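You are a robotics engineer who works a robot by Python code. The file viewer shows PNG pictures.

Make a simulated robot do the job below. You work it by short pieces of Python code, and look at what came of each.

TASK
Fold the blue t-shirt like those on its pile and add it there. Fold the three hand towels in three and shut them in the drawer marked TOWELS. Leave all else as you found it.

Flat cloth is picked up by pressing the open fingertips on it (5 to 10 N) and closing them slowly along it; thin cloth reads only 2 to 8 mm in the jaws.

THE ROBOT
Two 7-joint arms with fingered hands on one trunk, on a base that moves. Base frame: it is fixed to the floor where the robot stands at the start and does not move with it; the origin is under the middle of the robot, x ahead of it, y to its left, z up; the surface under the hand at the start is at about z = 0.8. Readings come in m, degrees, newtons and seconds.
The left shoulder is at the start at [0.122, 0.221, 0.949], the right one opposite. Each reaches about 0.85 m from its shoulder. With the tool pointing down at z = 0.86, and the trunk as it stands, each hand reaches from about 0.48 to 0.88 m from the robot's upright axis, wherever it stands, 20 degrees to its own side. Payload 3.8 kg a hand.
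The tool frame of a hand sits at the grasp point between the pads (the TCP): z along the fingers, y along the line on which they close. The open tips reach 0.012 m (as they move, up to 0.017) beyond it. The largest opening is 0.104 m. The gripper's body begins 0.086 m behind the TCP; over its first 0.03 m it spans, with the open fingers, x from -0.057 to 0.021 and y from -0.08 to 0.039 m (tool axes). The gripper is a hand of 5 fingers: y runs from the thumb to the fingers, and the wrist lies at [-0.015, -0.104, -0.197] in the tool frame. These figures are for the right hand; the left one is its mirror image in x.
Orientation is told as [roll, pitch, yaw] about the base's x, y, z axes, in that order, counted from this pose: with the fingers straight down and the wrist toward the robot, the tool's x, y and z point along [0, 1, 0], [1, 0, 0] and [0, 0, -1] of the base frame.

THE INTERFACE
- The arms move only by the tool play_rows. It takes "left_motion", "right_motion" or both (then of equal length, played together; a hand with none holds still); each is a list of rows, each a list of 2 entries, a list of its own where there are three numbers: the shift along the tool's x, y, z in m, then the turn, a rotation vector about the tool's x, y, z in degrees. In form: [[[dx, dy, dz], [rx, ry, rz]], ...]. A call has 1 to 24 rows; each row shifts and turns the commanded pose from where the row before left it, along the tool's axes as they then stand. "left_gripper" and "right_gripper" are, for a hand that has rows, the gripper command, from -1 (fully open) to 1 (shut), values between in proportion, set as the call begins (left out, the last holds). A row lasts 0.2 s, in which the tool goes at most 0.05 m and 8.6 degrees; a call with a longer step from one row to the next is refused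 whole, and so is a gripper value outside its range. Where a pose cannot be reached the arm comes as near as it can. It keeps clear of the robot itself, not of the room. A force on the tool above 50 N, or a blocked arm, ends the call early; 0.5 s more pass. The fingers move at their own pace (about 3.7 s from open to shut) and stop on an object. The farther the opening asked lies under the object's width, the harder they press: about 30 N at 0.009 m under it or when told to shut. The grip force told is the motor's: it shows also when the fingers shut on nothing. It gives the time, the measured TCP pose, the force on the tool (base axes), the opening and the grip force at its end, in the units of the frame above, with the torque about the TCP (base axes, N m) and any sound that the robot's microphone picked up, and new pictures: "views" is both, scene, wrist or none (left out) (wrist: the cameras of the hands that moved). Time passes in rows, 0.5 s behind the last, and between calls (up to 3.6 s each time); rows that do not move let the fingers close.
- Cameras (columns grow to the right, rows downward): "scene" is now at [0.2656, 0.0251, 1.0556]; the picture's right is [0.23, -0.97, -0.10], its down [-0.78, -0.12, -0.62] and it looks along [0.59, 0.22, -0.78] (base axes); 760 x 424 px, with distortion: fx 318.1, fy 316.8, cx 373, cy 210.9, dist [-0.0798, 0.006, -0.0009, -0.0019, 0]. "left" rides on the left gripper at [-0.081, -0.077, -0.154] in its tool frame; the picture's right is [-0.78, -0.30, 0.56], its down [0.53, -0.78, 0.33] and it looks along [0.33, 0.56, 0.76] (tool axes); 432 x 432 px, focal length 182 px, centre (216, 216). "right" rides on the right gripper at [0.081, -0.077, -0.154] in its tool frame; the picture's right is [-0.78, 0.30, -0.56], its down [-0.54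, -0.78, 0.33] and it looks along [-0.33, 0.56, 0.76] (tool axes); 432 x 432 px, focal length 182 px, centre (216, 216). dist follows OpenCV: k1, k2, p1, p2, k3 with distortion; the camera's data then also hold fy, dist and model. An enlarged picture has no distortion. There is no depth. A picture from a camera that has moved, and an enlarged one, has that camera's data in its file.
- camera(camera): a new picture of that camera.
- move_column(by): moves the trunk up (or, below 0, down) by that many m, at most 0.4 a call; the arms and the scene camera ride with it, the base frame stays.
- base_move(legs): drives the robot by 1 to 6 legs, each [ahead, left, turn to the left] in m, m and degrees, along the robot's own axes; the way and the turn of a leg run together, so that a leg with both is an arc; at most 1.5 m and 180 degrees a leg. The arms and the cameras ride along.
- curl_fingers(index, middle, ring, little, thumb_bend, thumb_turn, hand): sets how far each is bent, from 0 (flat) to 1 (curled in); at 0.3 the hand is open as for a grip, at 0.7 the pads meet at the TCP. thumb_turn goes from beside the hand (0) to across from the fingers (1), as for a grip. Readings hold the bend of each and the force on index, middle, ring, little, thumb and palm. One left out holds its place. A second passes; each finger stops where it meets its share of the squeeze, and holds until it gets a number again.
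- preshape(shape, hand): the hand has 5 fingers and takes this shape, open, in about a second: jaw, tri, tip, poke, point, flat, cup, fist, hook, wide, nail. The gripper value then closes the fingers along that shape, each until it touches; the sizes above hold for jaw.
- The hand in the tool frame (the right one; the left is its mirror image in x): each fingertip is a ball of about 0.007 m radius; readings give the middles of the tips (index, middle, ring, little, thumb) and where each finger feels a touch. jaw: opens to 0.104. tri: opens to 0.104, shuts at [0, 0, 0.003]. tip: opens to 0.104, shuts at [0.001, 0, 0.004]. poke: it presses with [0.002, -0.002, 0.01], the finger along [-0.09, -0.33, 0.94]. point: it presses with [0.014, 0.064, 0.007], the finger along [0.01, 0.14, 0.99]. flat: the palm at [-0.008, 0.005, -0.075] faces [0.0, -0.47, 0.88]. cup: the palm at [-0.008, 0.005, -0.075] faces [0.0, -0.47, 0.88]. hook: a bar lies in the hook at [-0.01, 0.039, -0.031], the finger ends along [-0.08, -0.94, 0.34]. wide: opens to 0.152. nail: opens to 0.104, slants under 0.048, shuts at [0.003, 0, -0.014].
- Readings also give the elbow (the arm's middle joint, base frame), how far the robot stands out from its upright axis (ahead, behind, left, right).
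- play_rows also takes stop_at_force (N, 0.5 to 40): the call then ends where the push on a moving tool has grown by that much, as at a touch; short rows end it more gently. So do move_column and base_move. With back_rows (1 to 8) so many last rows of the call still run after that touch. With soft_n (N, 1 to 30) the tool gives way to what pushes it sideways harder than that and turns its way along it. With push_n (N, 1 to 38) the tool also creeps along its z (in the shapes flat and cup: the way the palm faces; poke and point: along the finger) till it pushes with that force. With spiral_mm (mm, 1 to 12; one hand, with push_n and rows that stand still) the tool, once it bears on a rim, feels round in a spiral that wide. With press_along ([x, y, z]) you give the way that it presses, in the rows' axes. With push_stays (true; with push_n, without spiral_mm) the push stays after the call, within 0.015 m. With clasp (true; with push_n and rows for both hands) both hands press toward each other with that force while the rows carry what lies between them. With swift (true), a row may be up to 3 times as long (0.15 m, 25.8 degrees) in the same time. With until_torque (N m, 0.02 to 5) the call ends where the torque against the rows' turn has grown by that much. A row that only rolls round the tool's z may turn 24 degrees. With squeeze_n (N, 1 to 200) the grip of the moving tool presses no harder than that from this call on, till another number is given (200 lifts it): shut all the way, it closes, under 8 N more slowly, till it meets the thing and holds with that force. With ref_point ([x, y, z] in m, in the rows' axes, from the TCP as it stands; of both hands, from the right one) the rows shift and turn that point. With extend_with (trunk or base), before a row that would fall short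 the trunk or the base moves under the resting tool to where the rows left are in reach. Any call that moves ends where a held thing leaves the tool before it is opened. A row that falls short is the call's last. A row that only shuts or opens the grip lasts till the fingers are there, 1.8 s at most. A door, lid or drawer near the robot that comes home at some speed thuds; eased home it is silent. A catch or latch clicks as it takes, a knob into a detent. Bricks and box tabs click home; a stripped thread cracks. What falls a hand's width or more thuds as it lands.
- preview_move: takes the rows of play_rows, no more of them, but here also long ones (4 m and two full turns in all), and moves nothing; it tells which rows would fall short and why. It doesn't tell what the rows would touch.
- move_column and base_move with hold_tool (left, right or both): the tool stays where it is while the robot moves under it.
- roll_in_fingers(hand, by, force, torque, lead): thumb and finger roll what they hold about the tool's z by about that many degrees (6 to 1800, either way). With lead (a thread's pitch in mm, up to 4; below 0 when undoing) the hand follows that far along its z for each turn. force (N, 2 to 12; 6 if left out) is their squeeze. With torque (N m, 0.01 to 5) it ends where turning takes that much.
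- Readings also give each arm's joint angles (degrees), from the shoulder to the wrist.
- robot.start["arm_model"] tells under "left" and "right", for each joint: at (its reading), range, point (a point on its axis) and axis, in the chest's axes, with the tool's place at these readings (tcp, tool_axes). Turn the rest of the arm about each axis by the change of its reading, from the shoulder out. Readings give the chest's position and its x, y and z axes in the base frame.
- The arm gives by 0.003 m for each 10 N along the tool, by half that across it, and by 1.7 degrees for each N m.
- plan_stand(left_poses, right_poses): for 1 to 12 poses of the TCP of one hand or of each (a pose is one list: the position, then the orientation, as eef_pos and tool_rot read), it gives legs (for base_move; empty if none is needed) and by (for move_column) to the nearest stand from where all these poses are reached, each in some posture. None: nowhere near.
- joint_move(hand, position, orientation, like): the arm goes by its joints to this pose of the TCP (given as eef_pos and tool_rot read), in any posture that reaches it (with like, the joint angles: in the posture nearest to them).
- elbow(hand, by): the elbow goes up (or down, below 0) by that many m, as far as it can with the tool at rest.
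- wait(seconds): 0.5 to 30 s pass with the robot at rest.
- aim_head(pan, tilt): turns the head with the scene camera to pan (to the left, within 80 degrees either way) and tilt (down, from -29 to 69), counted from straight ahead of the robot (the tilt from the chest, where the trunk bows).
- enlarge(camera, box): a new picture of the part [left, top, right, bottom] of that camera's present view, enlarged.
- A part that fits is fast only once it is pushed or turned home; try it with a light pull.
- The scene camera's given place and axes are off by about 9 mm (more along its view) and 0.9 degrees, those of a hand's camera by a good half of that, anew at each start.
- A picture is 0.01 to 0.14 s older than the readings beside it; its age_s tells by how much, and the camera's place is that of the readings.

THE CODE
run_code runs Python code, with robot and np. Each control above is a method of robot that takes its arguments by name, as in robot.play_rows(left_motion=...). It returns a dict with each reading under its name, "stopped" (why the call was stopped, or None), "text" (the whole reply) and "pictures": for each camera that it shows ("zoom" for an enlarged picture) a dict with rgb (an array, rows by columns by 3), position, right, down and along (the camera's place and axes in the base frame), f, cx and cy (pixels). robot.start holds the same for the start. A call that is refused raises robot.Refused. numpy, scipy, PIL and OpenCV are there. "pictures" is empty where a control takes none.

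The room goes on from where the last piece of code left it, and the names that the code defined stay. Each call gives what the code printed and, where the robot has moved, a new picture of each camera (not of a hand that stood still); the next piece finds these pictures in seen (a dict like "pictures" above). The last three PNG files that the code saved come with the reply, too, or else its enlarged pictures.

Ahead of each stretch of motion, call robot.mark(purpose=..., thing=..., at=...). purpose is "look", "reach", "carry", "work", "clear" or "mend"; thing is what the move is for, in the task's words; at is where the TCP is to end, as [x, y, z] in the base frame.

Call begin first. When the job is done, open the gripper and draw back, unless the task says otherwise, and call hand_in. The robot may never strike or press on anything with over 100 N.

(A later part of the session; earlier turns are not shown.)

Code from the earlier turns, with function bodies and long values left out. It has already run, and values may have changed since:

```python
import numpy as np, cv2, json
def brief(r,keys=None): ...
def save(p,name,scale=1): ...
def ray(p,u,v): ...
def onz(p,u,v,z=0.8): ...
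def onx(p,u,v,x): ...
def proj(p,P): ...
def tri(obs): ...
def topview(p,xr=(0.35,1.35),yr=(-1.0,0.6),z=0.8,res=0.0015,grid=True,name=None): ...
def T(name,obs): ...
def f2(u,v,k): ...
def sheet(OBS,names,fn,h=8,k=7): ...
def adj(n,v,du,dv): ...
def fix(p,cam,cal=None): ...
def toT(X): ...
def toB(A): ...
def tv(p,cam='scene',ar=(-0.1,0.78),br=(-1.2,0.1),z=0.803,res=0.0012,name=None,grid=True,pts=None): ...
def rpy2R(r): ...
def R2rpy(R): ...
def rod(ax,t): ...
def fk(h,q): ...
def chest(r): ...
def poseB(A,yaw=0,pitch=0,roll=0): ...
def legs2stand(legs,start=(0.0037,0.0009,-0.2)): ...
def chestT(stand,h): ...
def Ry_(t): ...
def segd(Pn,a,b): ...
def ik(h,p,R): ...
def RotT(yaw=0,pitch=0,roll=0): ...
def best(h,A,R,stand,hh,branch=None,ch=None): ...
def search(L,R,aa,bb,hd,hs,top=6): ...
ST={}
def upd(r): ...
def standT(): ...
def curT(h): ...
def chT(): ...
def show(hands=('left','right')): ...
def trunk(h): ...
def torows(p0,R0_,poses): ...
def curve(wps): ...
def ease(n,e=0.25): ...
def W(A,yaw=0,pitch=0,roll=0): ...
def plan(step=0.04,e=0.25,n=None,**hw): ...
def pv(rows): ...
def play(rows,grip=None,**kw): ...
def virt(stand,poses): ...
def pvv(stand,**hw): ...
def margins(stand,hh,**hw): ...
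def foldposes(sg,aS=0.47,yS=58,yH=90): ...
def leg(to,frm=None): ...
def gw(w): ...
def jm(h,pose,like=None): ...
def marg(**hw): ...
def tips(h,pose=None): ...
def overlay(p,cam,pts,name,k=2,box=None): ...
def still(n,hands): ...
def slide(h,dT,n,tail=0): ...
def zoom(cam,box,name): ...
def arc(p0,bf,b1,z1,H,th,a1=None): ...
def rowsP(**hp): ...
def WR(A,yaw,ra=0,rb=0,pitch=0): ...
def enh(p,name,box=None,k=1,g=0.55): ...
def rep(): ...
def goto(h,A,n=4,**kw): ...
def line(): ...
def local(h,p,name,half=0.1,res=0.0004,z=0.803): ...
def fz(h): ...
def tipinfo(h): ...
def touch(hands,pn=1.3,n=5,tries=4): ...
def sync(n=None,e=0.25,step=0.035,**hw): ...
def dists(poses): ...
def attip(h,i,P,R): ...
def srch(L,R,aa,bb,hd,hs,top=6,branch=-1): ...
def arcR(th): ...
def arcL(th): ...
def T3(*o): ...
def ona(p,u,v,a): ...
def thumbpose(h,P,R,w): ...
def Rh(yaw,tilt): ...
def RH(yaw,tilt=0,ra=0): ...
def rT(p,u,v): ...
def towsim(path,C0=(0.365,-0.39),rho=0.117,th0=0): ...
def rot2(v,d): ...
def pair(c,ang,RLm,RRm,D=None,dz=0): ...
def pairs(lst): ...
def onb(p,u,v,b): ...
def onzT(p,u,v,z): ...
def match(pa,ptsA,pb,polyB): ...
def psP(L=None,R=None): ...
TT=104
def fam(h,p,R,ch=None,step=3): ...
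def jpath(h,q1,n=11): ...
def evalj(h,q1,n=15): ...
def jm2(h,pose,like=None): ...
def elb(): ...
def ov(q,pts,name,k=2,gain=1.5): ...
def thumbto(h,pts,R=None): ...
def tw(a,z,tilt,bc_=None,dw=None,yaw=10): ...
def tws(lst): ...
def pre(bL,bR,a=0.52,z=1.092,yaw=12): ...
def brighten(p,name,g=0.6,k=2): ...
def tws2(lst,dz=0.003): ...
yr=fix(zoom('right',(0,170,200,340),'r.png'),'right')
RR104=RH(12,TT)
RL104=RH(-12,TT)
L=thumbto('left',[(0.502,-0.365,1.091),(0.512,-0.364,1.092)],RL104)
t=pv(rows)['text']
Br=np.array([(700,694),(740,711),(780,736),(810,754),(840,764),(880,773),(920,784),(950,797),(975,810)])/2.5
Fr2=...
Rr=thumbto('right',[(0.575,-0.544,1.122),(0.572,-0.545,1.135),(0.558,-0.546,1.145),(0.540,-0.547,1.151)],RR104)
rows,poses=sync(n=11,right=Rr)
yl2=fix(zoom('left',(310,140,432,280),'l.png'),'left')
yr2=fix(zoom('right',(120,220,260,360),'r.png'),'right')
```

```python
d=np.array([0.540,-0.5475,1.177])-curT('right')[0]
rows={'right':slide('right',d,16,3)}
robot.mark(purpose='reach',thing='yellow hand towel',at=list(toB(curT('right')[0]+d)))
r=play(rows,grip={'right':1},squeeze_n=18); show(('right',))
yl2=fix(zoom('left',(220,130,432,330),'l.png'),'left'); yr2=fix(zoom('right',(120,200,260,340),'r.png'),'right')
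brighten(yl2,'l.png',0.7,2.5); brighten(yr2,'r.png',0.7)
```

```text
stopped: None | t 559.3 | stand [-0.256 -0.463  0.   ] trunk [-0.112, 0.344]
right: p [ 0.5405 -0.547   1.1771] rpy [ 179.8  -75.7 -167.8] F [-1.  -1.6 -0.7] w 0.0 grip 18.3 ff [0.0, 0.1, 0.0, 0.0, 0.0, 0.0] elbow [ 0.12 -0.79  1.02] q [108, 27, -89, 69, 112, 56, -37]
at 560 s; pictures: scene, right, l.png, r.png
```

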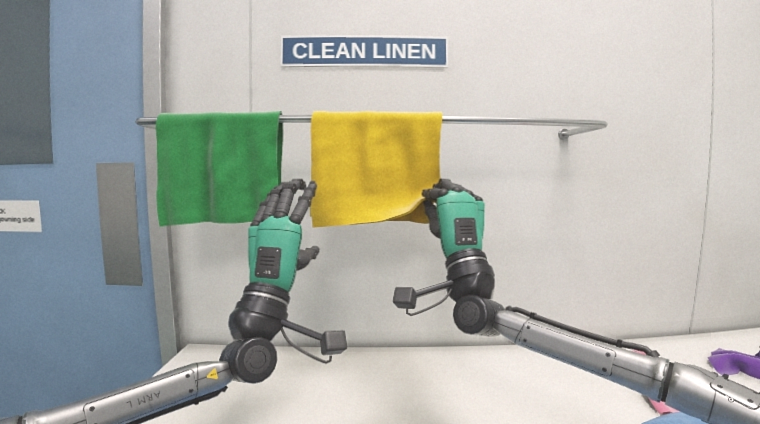

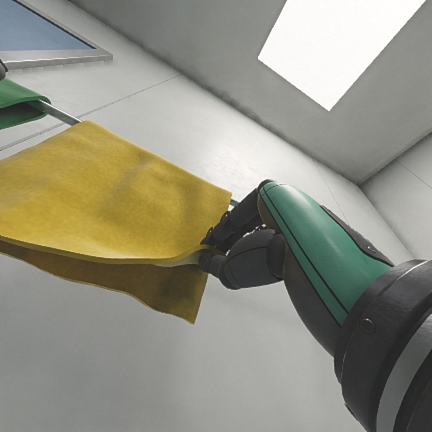

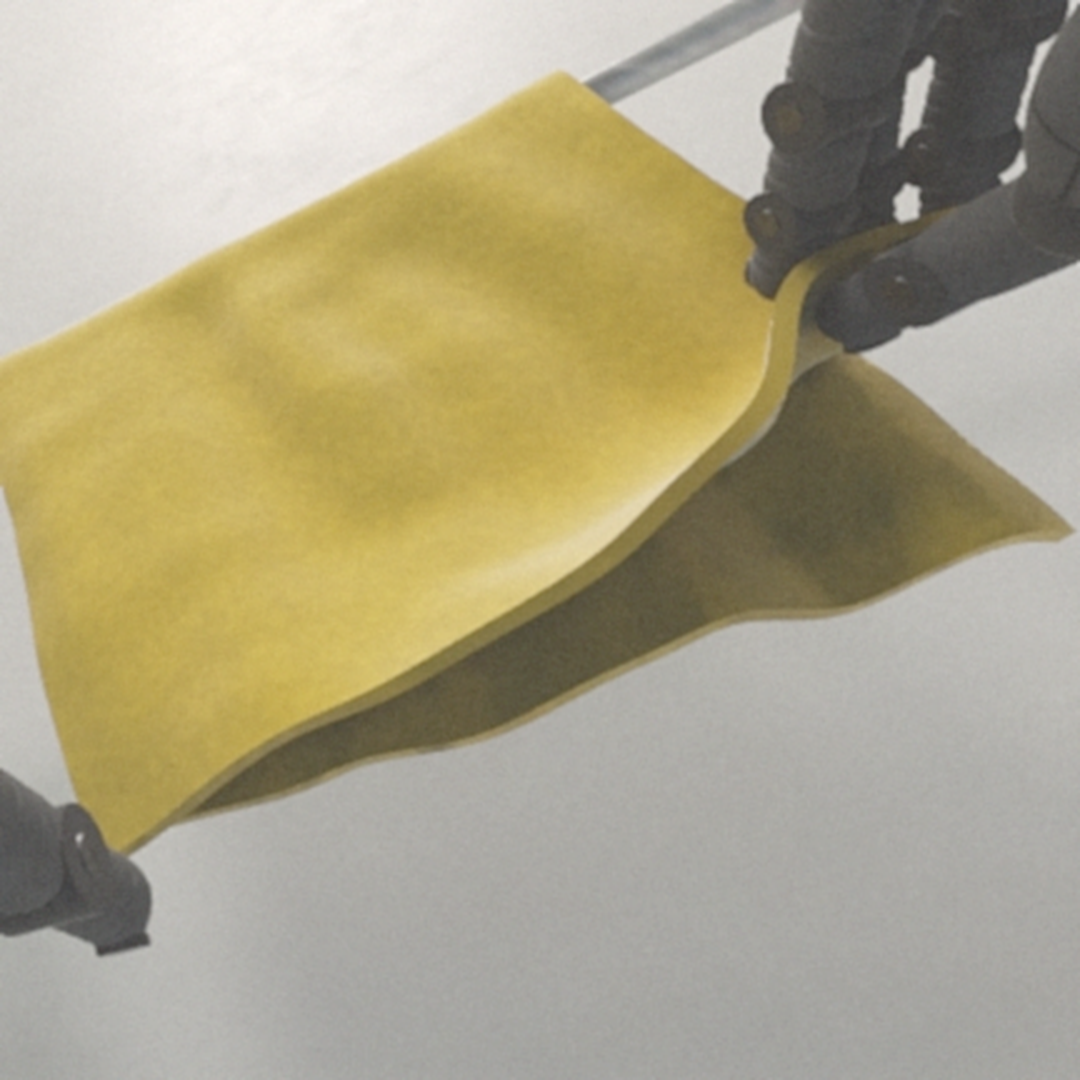

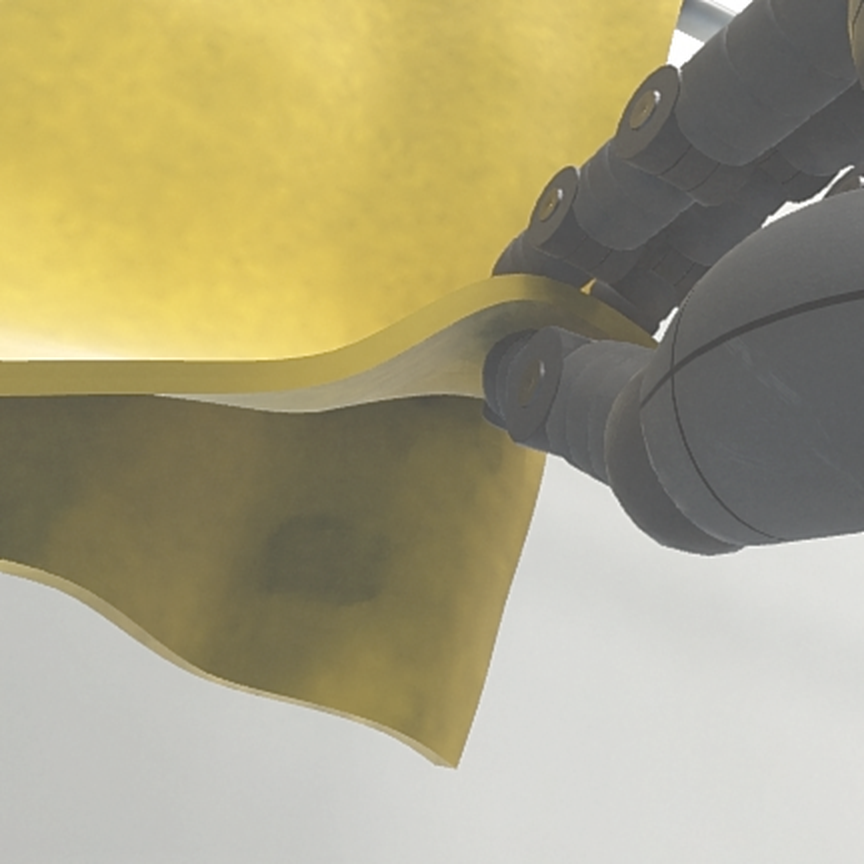

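```python
Rr=[(np.array([0.49,-0.548,1.178]),RH(12,100))]
L=thumbto('left',[(0.515,-0.372,1.094)],RL104)
rows,poses=sync(step=0.012,right=Rr,left=L)
robot.mark(purpose='work',thing='yellow hand towel',at=list(toB(Rr[-1][0])))
r=play(rows); show()
yl=fix(zoom('left',(200,180,400,360),'l.png'),'left'); yr=fix(zoom('right',(0,170,200,370),'r.png'),'right'); ys=fix(zoom('scene',(290,170,460,250),'s.png'),'scene')
brighten(yl,'l.png',0.7,2.5); brighten(yr,'r.png',0.7,2.5); brighten(ys,'s.png',0.9,1.5)
```

```text
stopped: None | t 561.4 | stand [-0.256 -0.463  0.   ] trunk [-0.112, 0.344]
left: p [ 0.498  -0.3688  1.1486] rpy [-178.7  -75.9  166.5] F [ 2.7 -0.2  1.2] w 0.0959 grip 0.1 ff [0.0, 0.1, 0.1, 0.0, 0.0, 0.0] elbow [ 0.09 -0.1   0.99] q [101, 35, -84, 83, -70, -58, 137]
right: p [ 0.4899 -0.548   1.1789] rpy [-179.9  -80.  -168.2] F [-0.7 -1.5 -0.6] w 0.0 grip 17.9 ff [0.0, 0.0, 0.0, 0.0, 0.1, 0.0] elbow [ 0.09 -0.84  1.02] q [109, 37, -88, 89, 123, 56, -51]
at 562 s; pictures: scene, right, left, l.png, r.png, s.png
```

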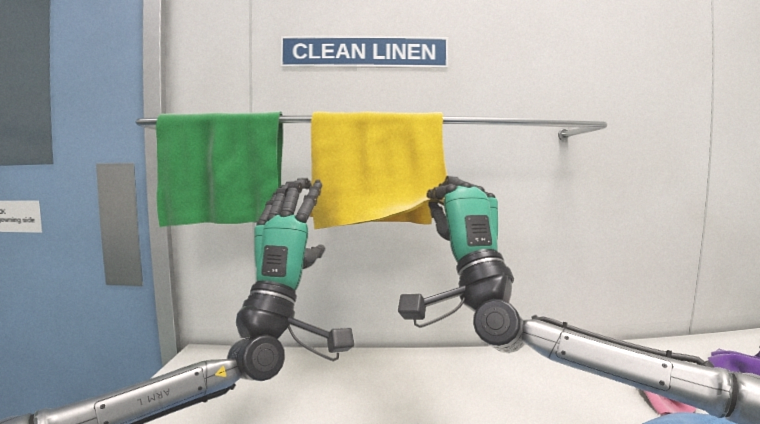

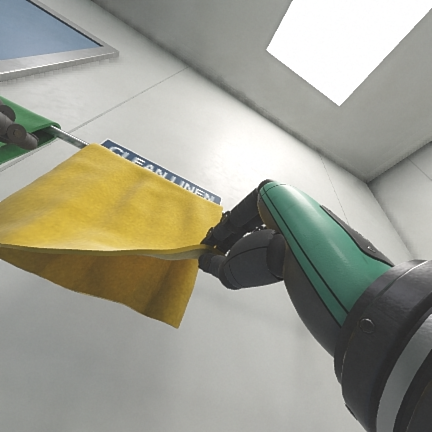

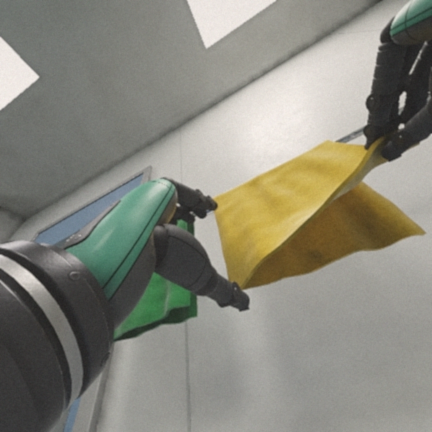

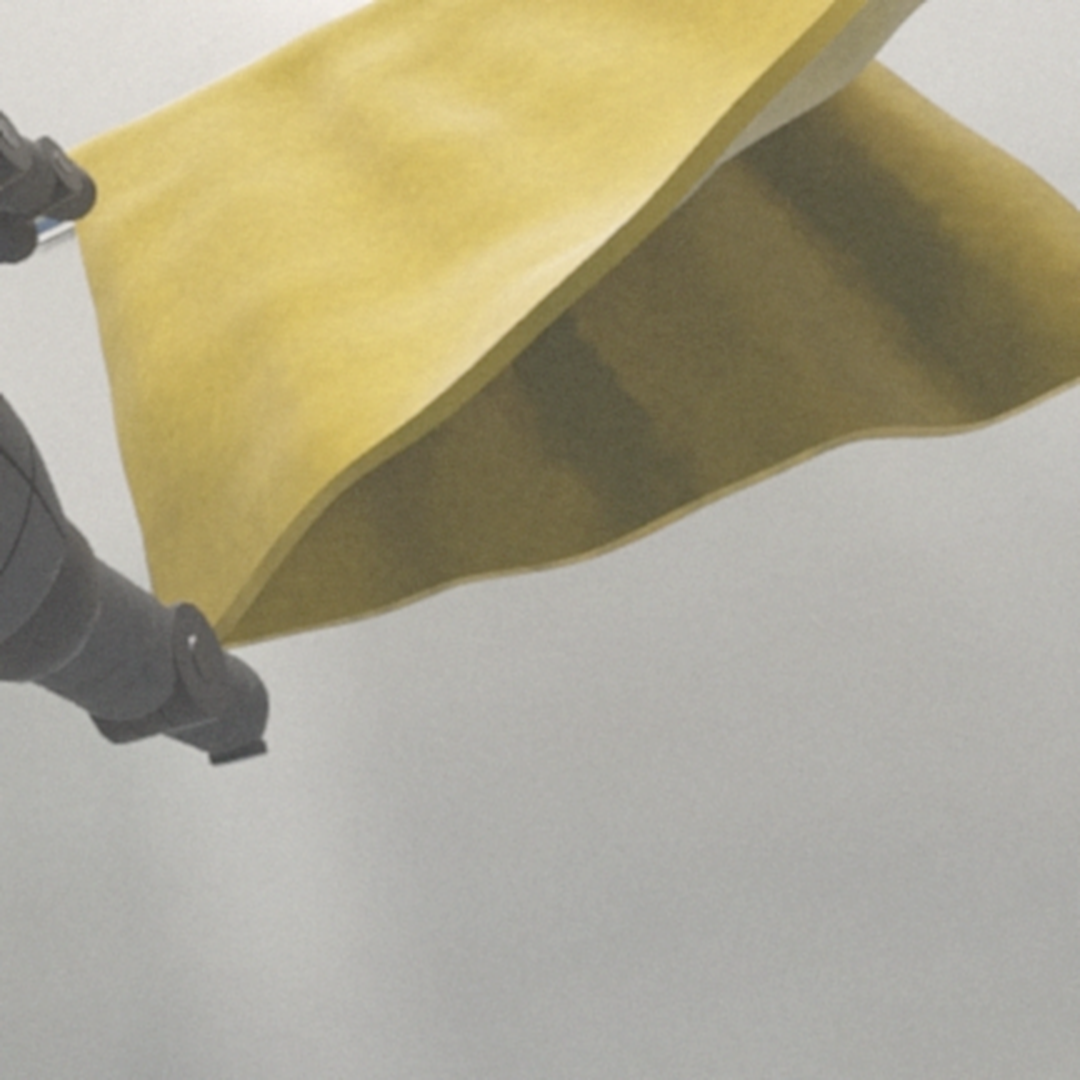

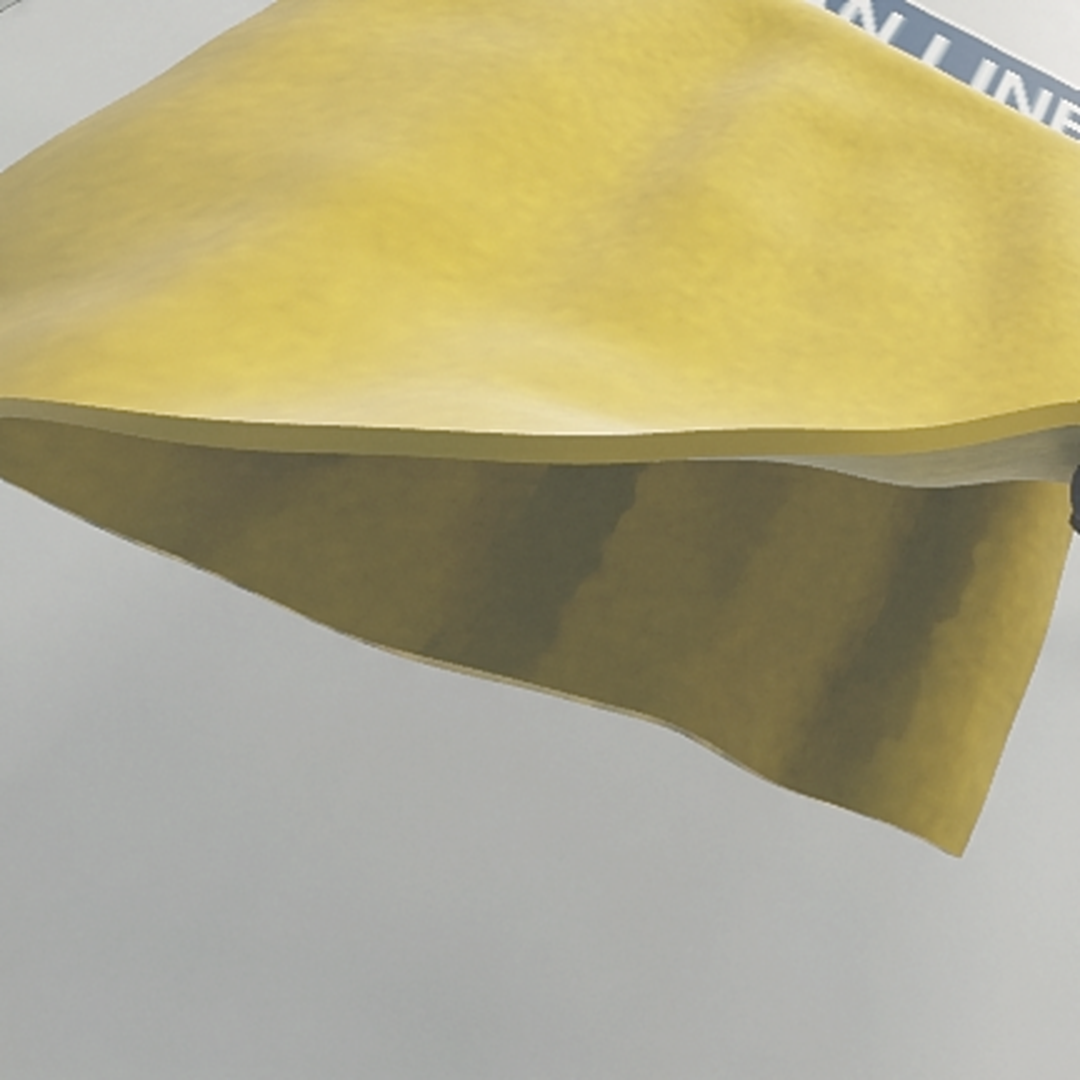

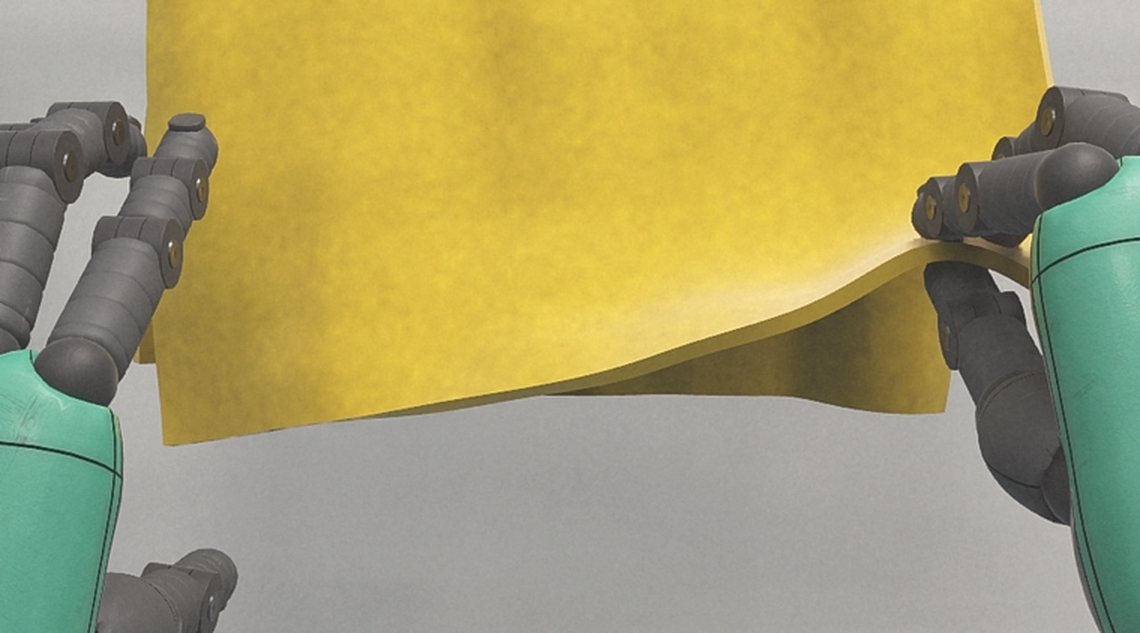

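```python
S=np.array([(165,446),(240,437),(300,427),(400,410),(500,393),(600,370),(700,341),(800,310)])/1.5
print('front'); match(yl,np.array([(215,635),(250,585),(290,528),(335,478),(400,430),(480,358),(560,283)])/2.5,ys,S)
print('corner',[ona(ys,165/1.5,446/1.5,a) for a in(0.55,0.56,0.57)])
print('back corner',[ona(ys,137/1.5,363/1.5,a) for a in(0.58,0.59,0.6)])
for z in(1.13,1.135,1.14):
    print('back L',z,[onzT(yl,u/2.5,v/2.5,z)[:2] for u,v in[(230,645),(300,632),(380,612),(470,582),(570,562)]])
    print('back R',z,[onzT(yr,u/2.5,v/2.5,z)[:2] for u,v in[(0,478),(100,527),(200,568),(340,632)]])
print(np.round(tips('left'),3))
```

```text
front
[ 86. 254.] [133. 295.] (array([ 0.5524, -0.3633,  1.1199]), [0.0, 0.0])
[100. 234.] [160. 291.] (array([ 0.543 , -0.3756,  1.1228]), [0.0001, 0.0001])
[116.  211.2] [190. 286.] (array([ 0.5339, -0.3885,  1.1262]), [0.0001, 0.0001])
[134.  191.2] [219. 281.] (array([ 0.5278, -0.4007,  1.1291]), [0.0, 0.0])
[160. 172.] [258. 275.] (array([ 0.5255, -0.4158,  1.1321]), [0.0002, 0.0002])
[192.  143.2] [306. 267.] (array([ 0.5194, -0.4343,  1.1361]), [0.0, 0.0])
[224.  113.2] [353. 258.] (array([ 0.5136, -0.4522,  1.1405]), [0.0, 0.0])
corner [array([ 0.55  , -0.3545,  1.1192]), array([ 0.56  , -0.3527,  1.1176]), array([ 0.57 , -0.351,  1.116])]
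back corner [array([ 0.58  , -0.3416,  1.138 ]), array([ 0.59  , -0.3397,  1.1368]), array([ 0.6   , -0.3378,  1.1356])]
back L 1.13 [array([ 0.581, -0.358]), array([ 0.588, -0.374]), array([ 0.592, -0.393]), array([ 0.593, -0.415]), array([ 0.601, -0.438])]
back R 1.13 [array([ 0.586, -0.362]), array([ 0.598, -0.376]), array([ 0.604, -0.393]), array([ 0.621, -0.418])]
back L 1.135 [array([ 0.592, -0.356]), array([ 0.599, -0.372]), array([ 0.604, -0.392]), array([ 0.605, -0.415]), array([ 0.613, -0.439])]
back R 1.135 [array([ 0.609, -0.349]), array([ 0.622, -0.364]), array([ 0.63 , -0.383]), array([ 0.647, -0.41 ])]
back L 1.14 [array([ 0.603, -0.353]), array([ 0.61, -0.37]), array([ 0.615, -0.391]), array([ 0.617, -0.415]), array([ 0.625, -0.44 ])]
back R 1.14 [array([ 0.633, -0.337]), array([ 0.647, -0.352]), array([ 0.655, -0.372]), array([ 0.674, -0.402])]
[[ 0.487 -0.372  1.203]
 [ 0.491 -0.356  1.202]
 [ 0.49  -0.338  1.202]
 [ 0.479 -0.32   1.195]
 [ 0.515 -0.373  1.094]]
at 562 s; pictures: none, as the robot has not moved
```

```python
L=thumbto('left',[(0.545,-0.374,1.099),(0.562,-0.374,1.108),(0.563,-0.373,1.125),(0.557,-0.371,1.139),(0.542,-0.368,1.149),(0.528,-0.366,1.155)],RL104)
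rows,poses=sync(n=16,left=L)
t=pv(rows)['text']; print(t[:100])
if t.startswith('every row'):
    robot.mark(purpose='reach',thing='yellow hand towel',at=list(toB(L[-1][0])))
    r=play(rows); show(('left',))
    yl=fix(zoom('left',(170,220,310,360),'l.png'),'left'); ys=fix(zoom('scene',(290,160,460,250),'s.png'),'scene')
    brighten(yl,'l.png',0.7); brighten(ys,'s.png',0.9,1.5)
```

```text
every row is in reach
left fingertips at the last pose, as now bent (base frame): [[0.95, -0.071, 1.
stopped: None | t 565.5 | stand [-0.256 -0.463  0.   ] trunk [-0.112, 0.344]
left: p [ 0.511  -0.3629  1.2098] rpy [179.4 -76.  168.8] F [3.2 0.1 1.1] w 0.0959 grip 0.1 ff [0.1, 0.0, 0.0, 0.0, 0.1, 0.0] elbow [ 0.1  -0.11  1.02] q [107, 33, -81, 79, -66, -51, 136]
at 566 s; pictures: scene, left, l.png, s.png
```

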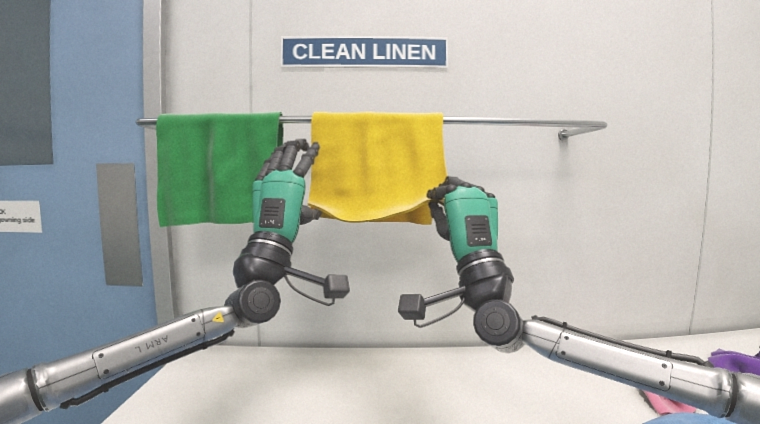

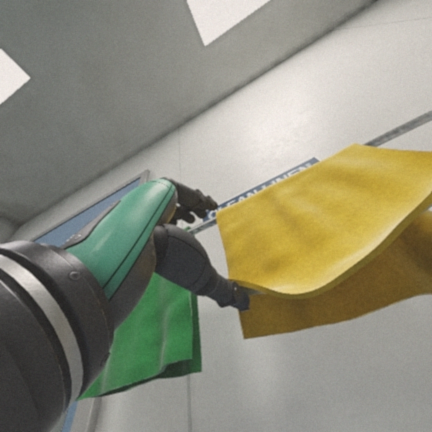

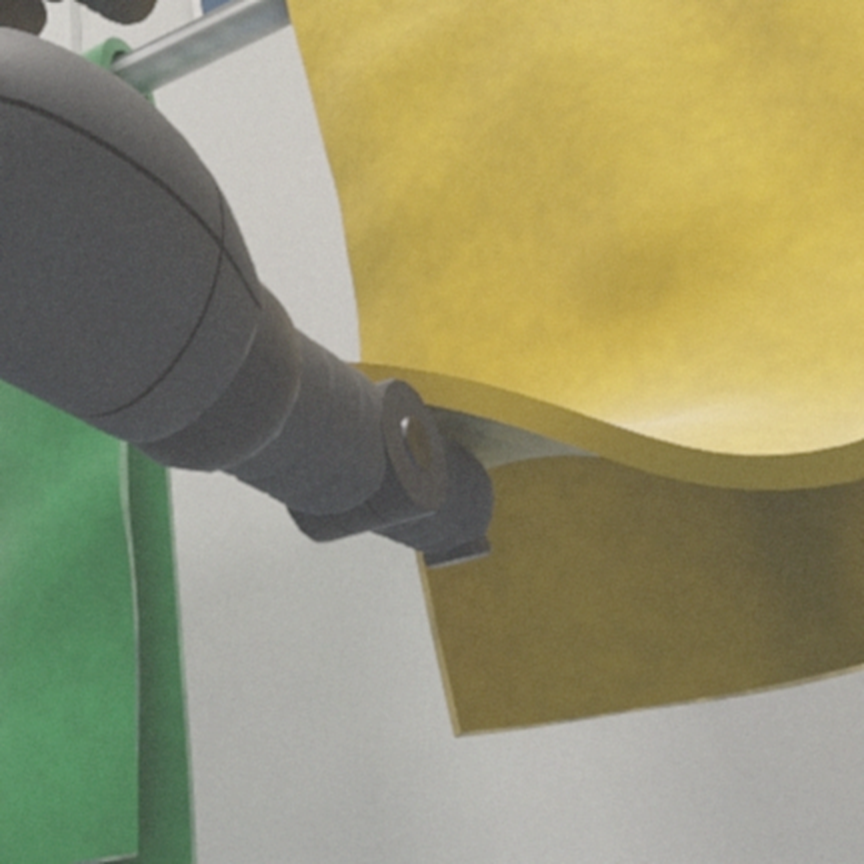

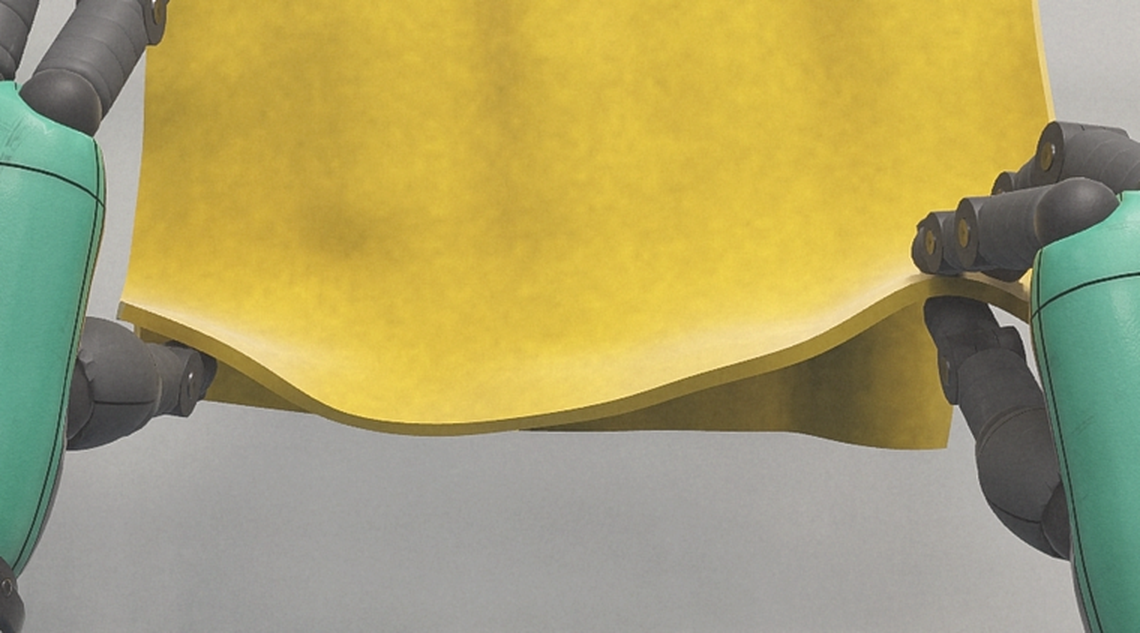

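```python
d=np.array([0.527,-0.366,1.182])-curT('left')[0]
rows={'left':slide('left',d,16,3)}
robot.mark(purpose='reach',thing='yellow hand towel',at=list(toB(curT('left')[0]+d)))
r=play(rows,grip={'left':1},squeeze_n=18); show()
yl=fix(zoom('left',(170,190,310,330),'l.png'),'left'); ys=fix(zoom('scene',(290,160,460,250),'s.png'),'scene')
brighten(yl,'l.png',0.7); brighten(ys,'s.png',0.9,1.5)
```

```text
stopped: None | t 569.8 | stand [-0.256 -0.463  0.   ] trunk [-0.112, 0.344]
left: p [ 0.5278 -0.3658  1.1822] rpy [179.3 -76.  168.9] F [ 2.8 -0.   1.5] w 0.0222 grip 0.0 ff [0.0, 0.1, 0.0, 0.0, 0.0, 0.0] elbow [ 0.11 -0.12  1.01] q [106, 31, -84, 74, -70, -53, 140]
right: p [ 0.4899 -0.5479  1.1789] rpy [-179.9  -80.  -168.3] F [-0.8 -1.6 -0.7] w 0.0 grip 17.6 ff [0.0, 0.1, 0.0, 0.0, 0.0, 0.1] elbow [ 0.1  -0.84  1.02] q [109, 37, -88, 89, 123, 56, -51]
at 570 s; pictures: scene, left, l.png, s.png
```

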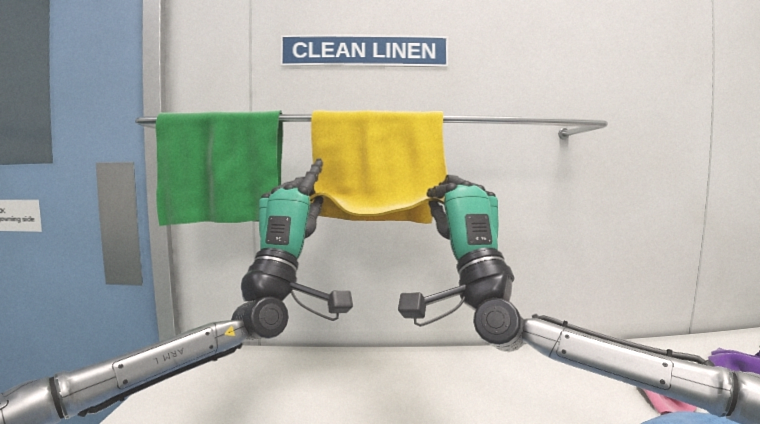

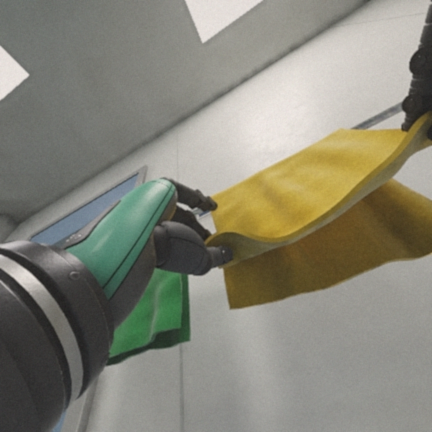

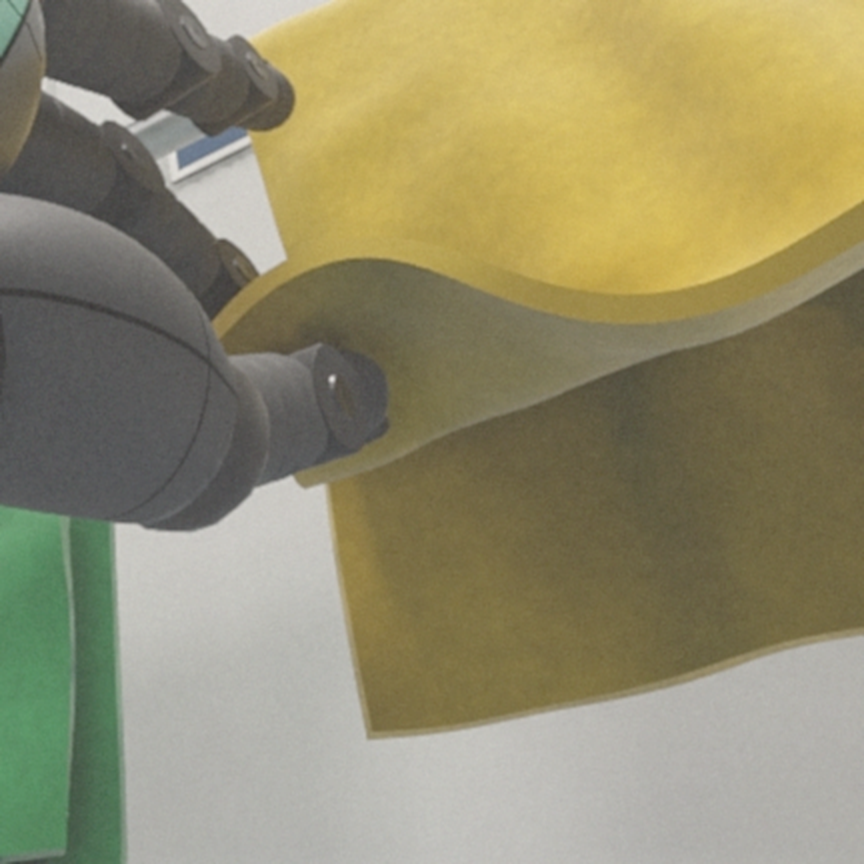

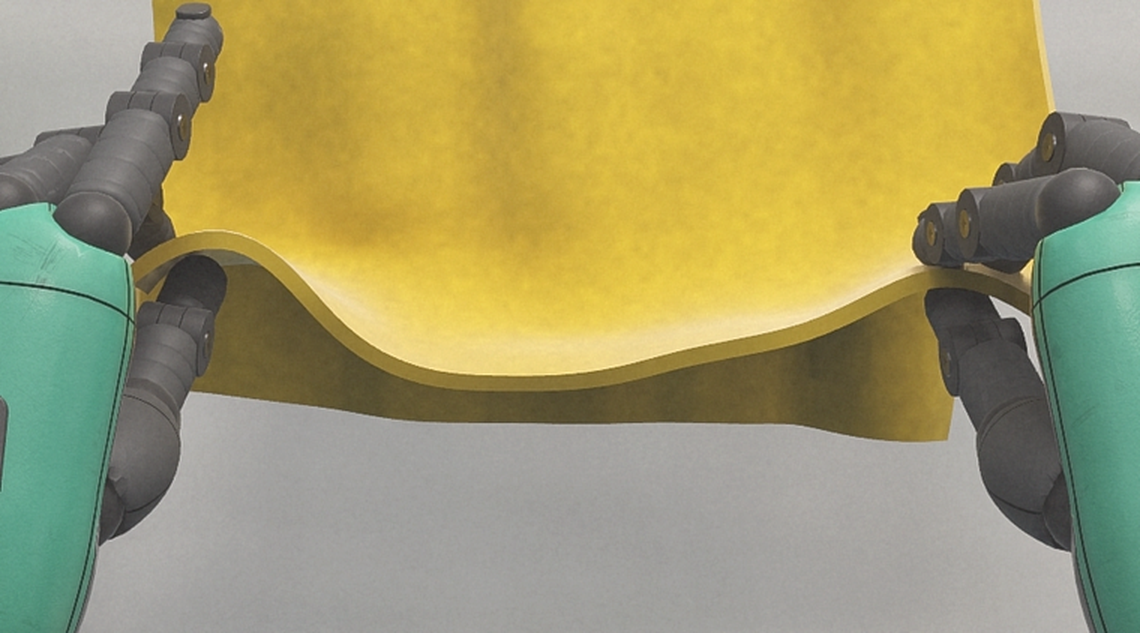

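```python
for k_,v in ST.items():
    if k_.startswith('left') : print(k_,v)
print(r['text'][-600:])
r2=upd(robot.wait(seconds=1.0))
for k_,v in ST.items():
    if k_.startswith('left') and ('finger' in k_ or 'grip' in k_ or 'bend' in k_): print(k_,v)
```

```text
left_eef_pos [0.9764, -0.0652, 1.1822]
left_tool_rot [179.3, -76.0, 179.1]
left_contact_force [2.8, 0.5, 1.5]
left_ft_torque [0.12, -0.13, -0.09]
left_gripper_width 0.0222
left_grip_force 0.0
left_shape jaw
left_bend [0.33, 0.71, 0.72, 0.72, 0.69, 1.0]
left_finger forces [0.0, 0.1, 0.0, 0.0, 0.0, 0.0]
left_fingertips [[-0.0059, 0.0549, 0.0037], [0.0119, 0.0017, 0.0052], [0.0272, -0.0003, -0.0004], [0.043, 0.0004, -0.0115], [-0.0014, -0.0107, 0.0036]]
left_joint angles [105.8, 30.7, -83.9, 73.7, -69.5, -53.1, 140.5]
left_elbow [0.5181, 0.104, 1.0101]
left joints allow a turn about the tool's z of [140.0, -190.0]
left_mean force [2.85, 0.43, 1.39]
 [-0.0107, 0.0027, 0.004], [-0.0276, -0.0002, -0.0006], [-0.0426, 0.001, -0.0131], [0.0003, -0.0104, 0.0034]]
right_joint angles: [109.0, 37.3, -87.5, 88.8, 123.0, 55.7, -50.9]
right_elbow: [0.634, -0.606, 1.023]
left joints allow a turn about the tool's z of: [140.0, -190.0]
trunk travel left (down, up): [-0.112, 0.344]
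robot x, y, heading: [0.2219, -0.3001, 10.2]
stands out: [0.8, 0.37, 0.42, 0.44]
chest position: [0.2823, -0.2906, 1.0274]
chest axes: [[0.9363, 0.1742, -0.305], [-0.1829, 0.9831, 0.0], [0.2998, 0.0558, 0.9524]]
head pan, tilt: [0.1, -12.0]
stops so far: 2, the hardest at 70 N
left_gripper_width 0.0178
left_grip_force 18.2
left_bend [0.42, 0.73, 0.59, 0.59, 0.76, 1.0]
left_finger forces [0.1, 0.1, 0.0, 0.1, 0.0, 0.0]
left_fingertips [[-0.0066, 0.0404, 0.0067], [0.0108, -0.0053, 0.0029], [0.0275, 0.0224, 0.0003], [0.0421, 0.0244, -0.0128], [-0.0036, 0.0151, -0.0067]]
at 571 s; pictures: scene
```

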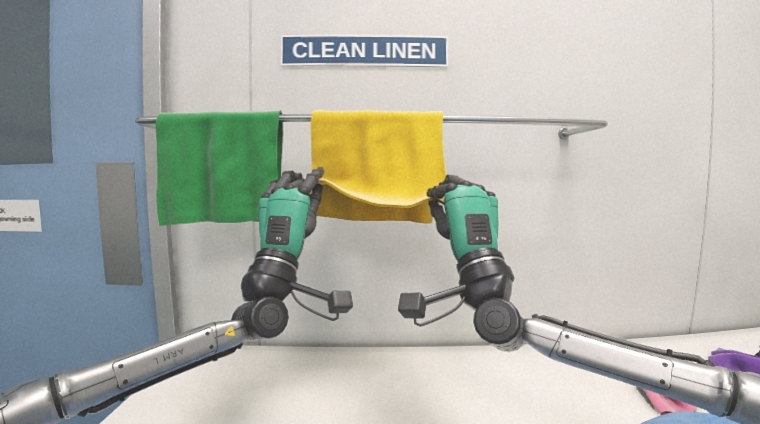

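```python
yl=fix(zoom('left',(150,160,290,300),'l.png'),'left'); ys=fix(zoom('scene',(250,150,390,250),'s.png'),'scene'); yr=fix(zoom('right',(0,80,160,260),'r.png'),'right')
brighten(yl,'l.png',0.6); brighten(ys,'s.png',0.8,1.5); brighten(yr,'r.png',0.7)
```

```text
at 571 s; pictures: l.png, s.png, r.png
```

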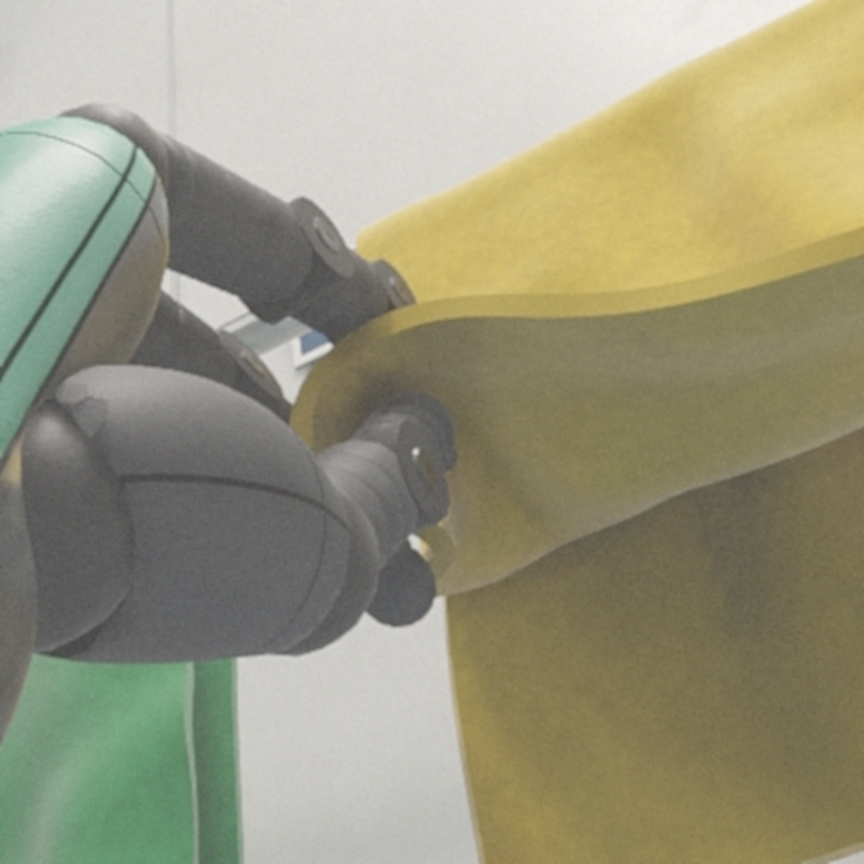

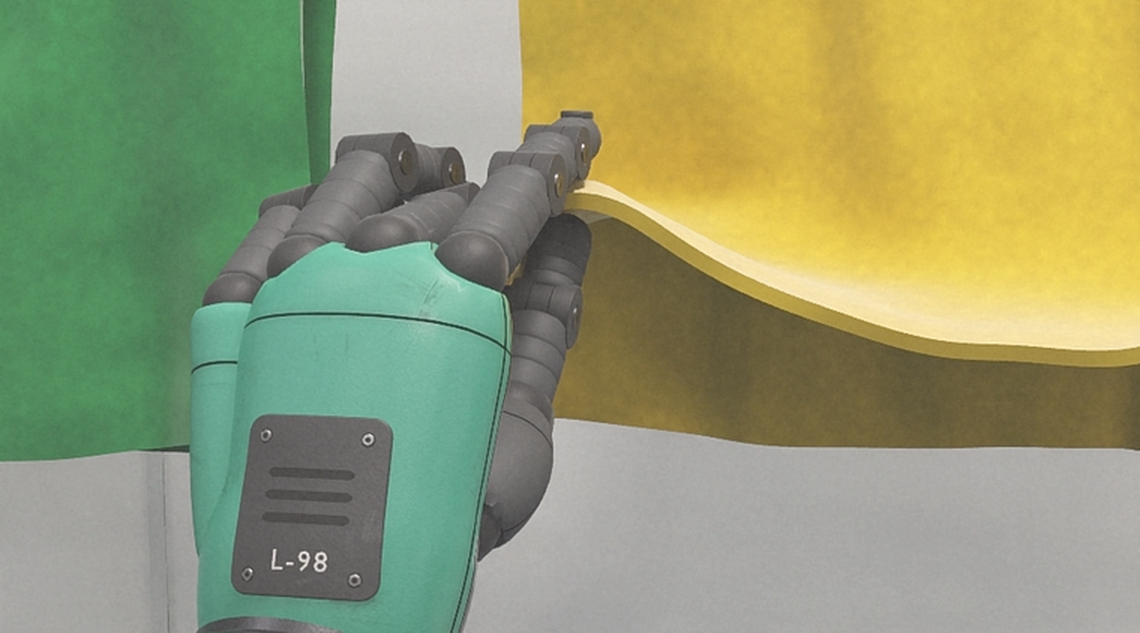

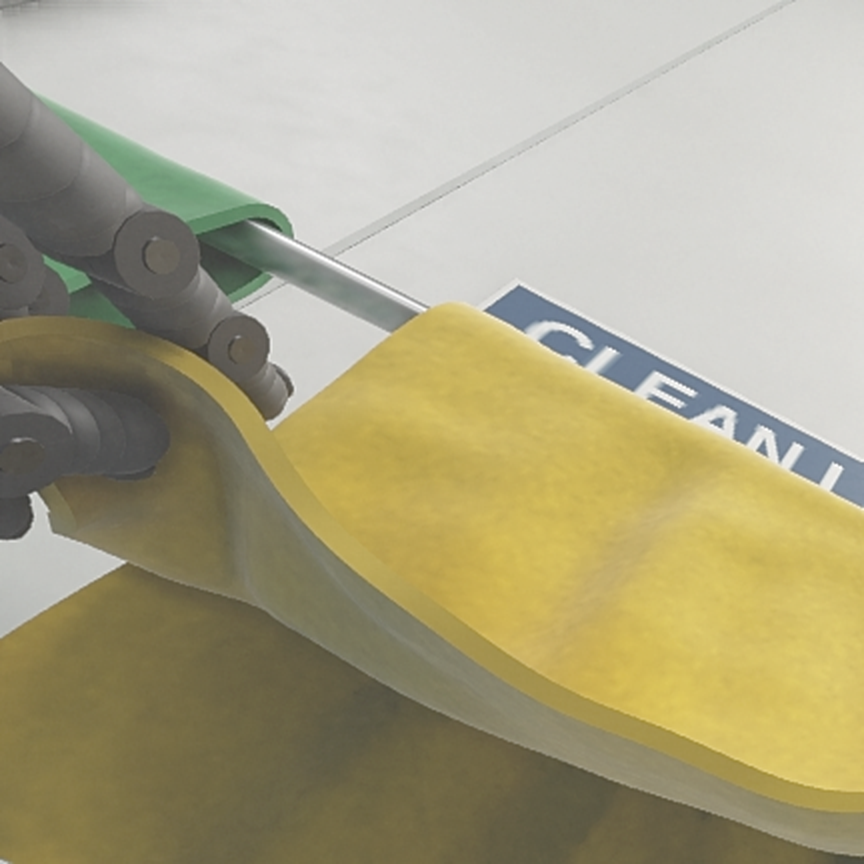

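```python
robot.mark(purpose='mend',thing='yellow hand towel',at=list(toB(curT('left')[0]+[-0.003,0,0.014])))
r=play({'left':slide('left',[-0.003,0,0.014],4,3)},grip={'left':gw(0.03)}); show(('left',)); print(ST['left_bend'],ST['left_fingertips'])
yl=fix(zoom('left',(150,170,290,310),'l.png'),'left'); ys=fix(zoom('scene',(250,150,390,250),'s.png'),'scene')
brighten(yl,'l.png',0.6); brighten(ys,'s.png',0.8,1.5)
```

```text
stopped: None | t 572.7 | stand [-0.256 -0.463  0.   ] trunk [-0.112, 0.344]
left: p [ 0.5245 -0.3654  1.1963] rpy [179.3 -76.  168.9] F [ 3.1 -0.2  1.3] w 0.0287 grip 0.1 ff [0.0, 0.1, 0.0, 0.0, 0.1, 0.0] elbow [ 0.11 -0.12  1.01] q [107, 31, -83, 75, -68, -52, 139]
[0.58, 0.58, 0.59, 0.59, 0.59, 1.0] [[-0.006, 0.0226, 0.0036], [0.0118, 0.0228, 0.0036], [0.0275, 0.0224, 0.0003], [0.0421, 0.0244, -0.0128], [0.0002, -0.023, 0.0024]]
at 573 s; pictures: scene, left, l.png, s.png
```

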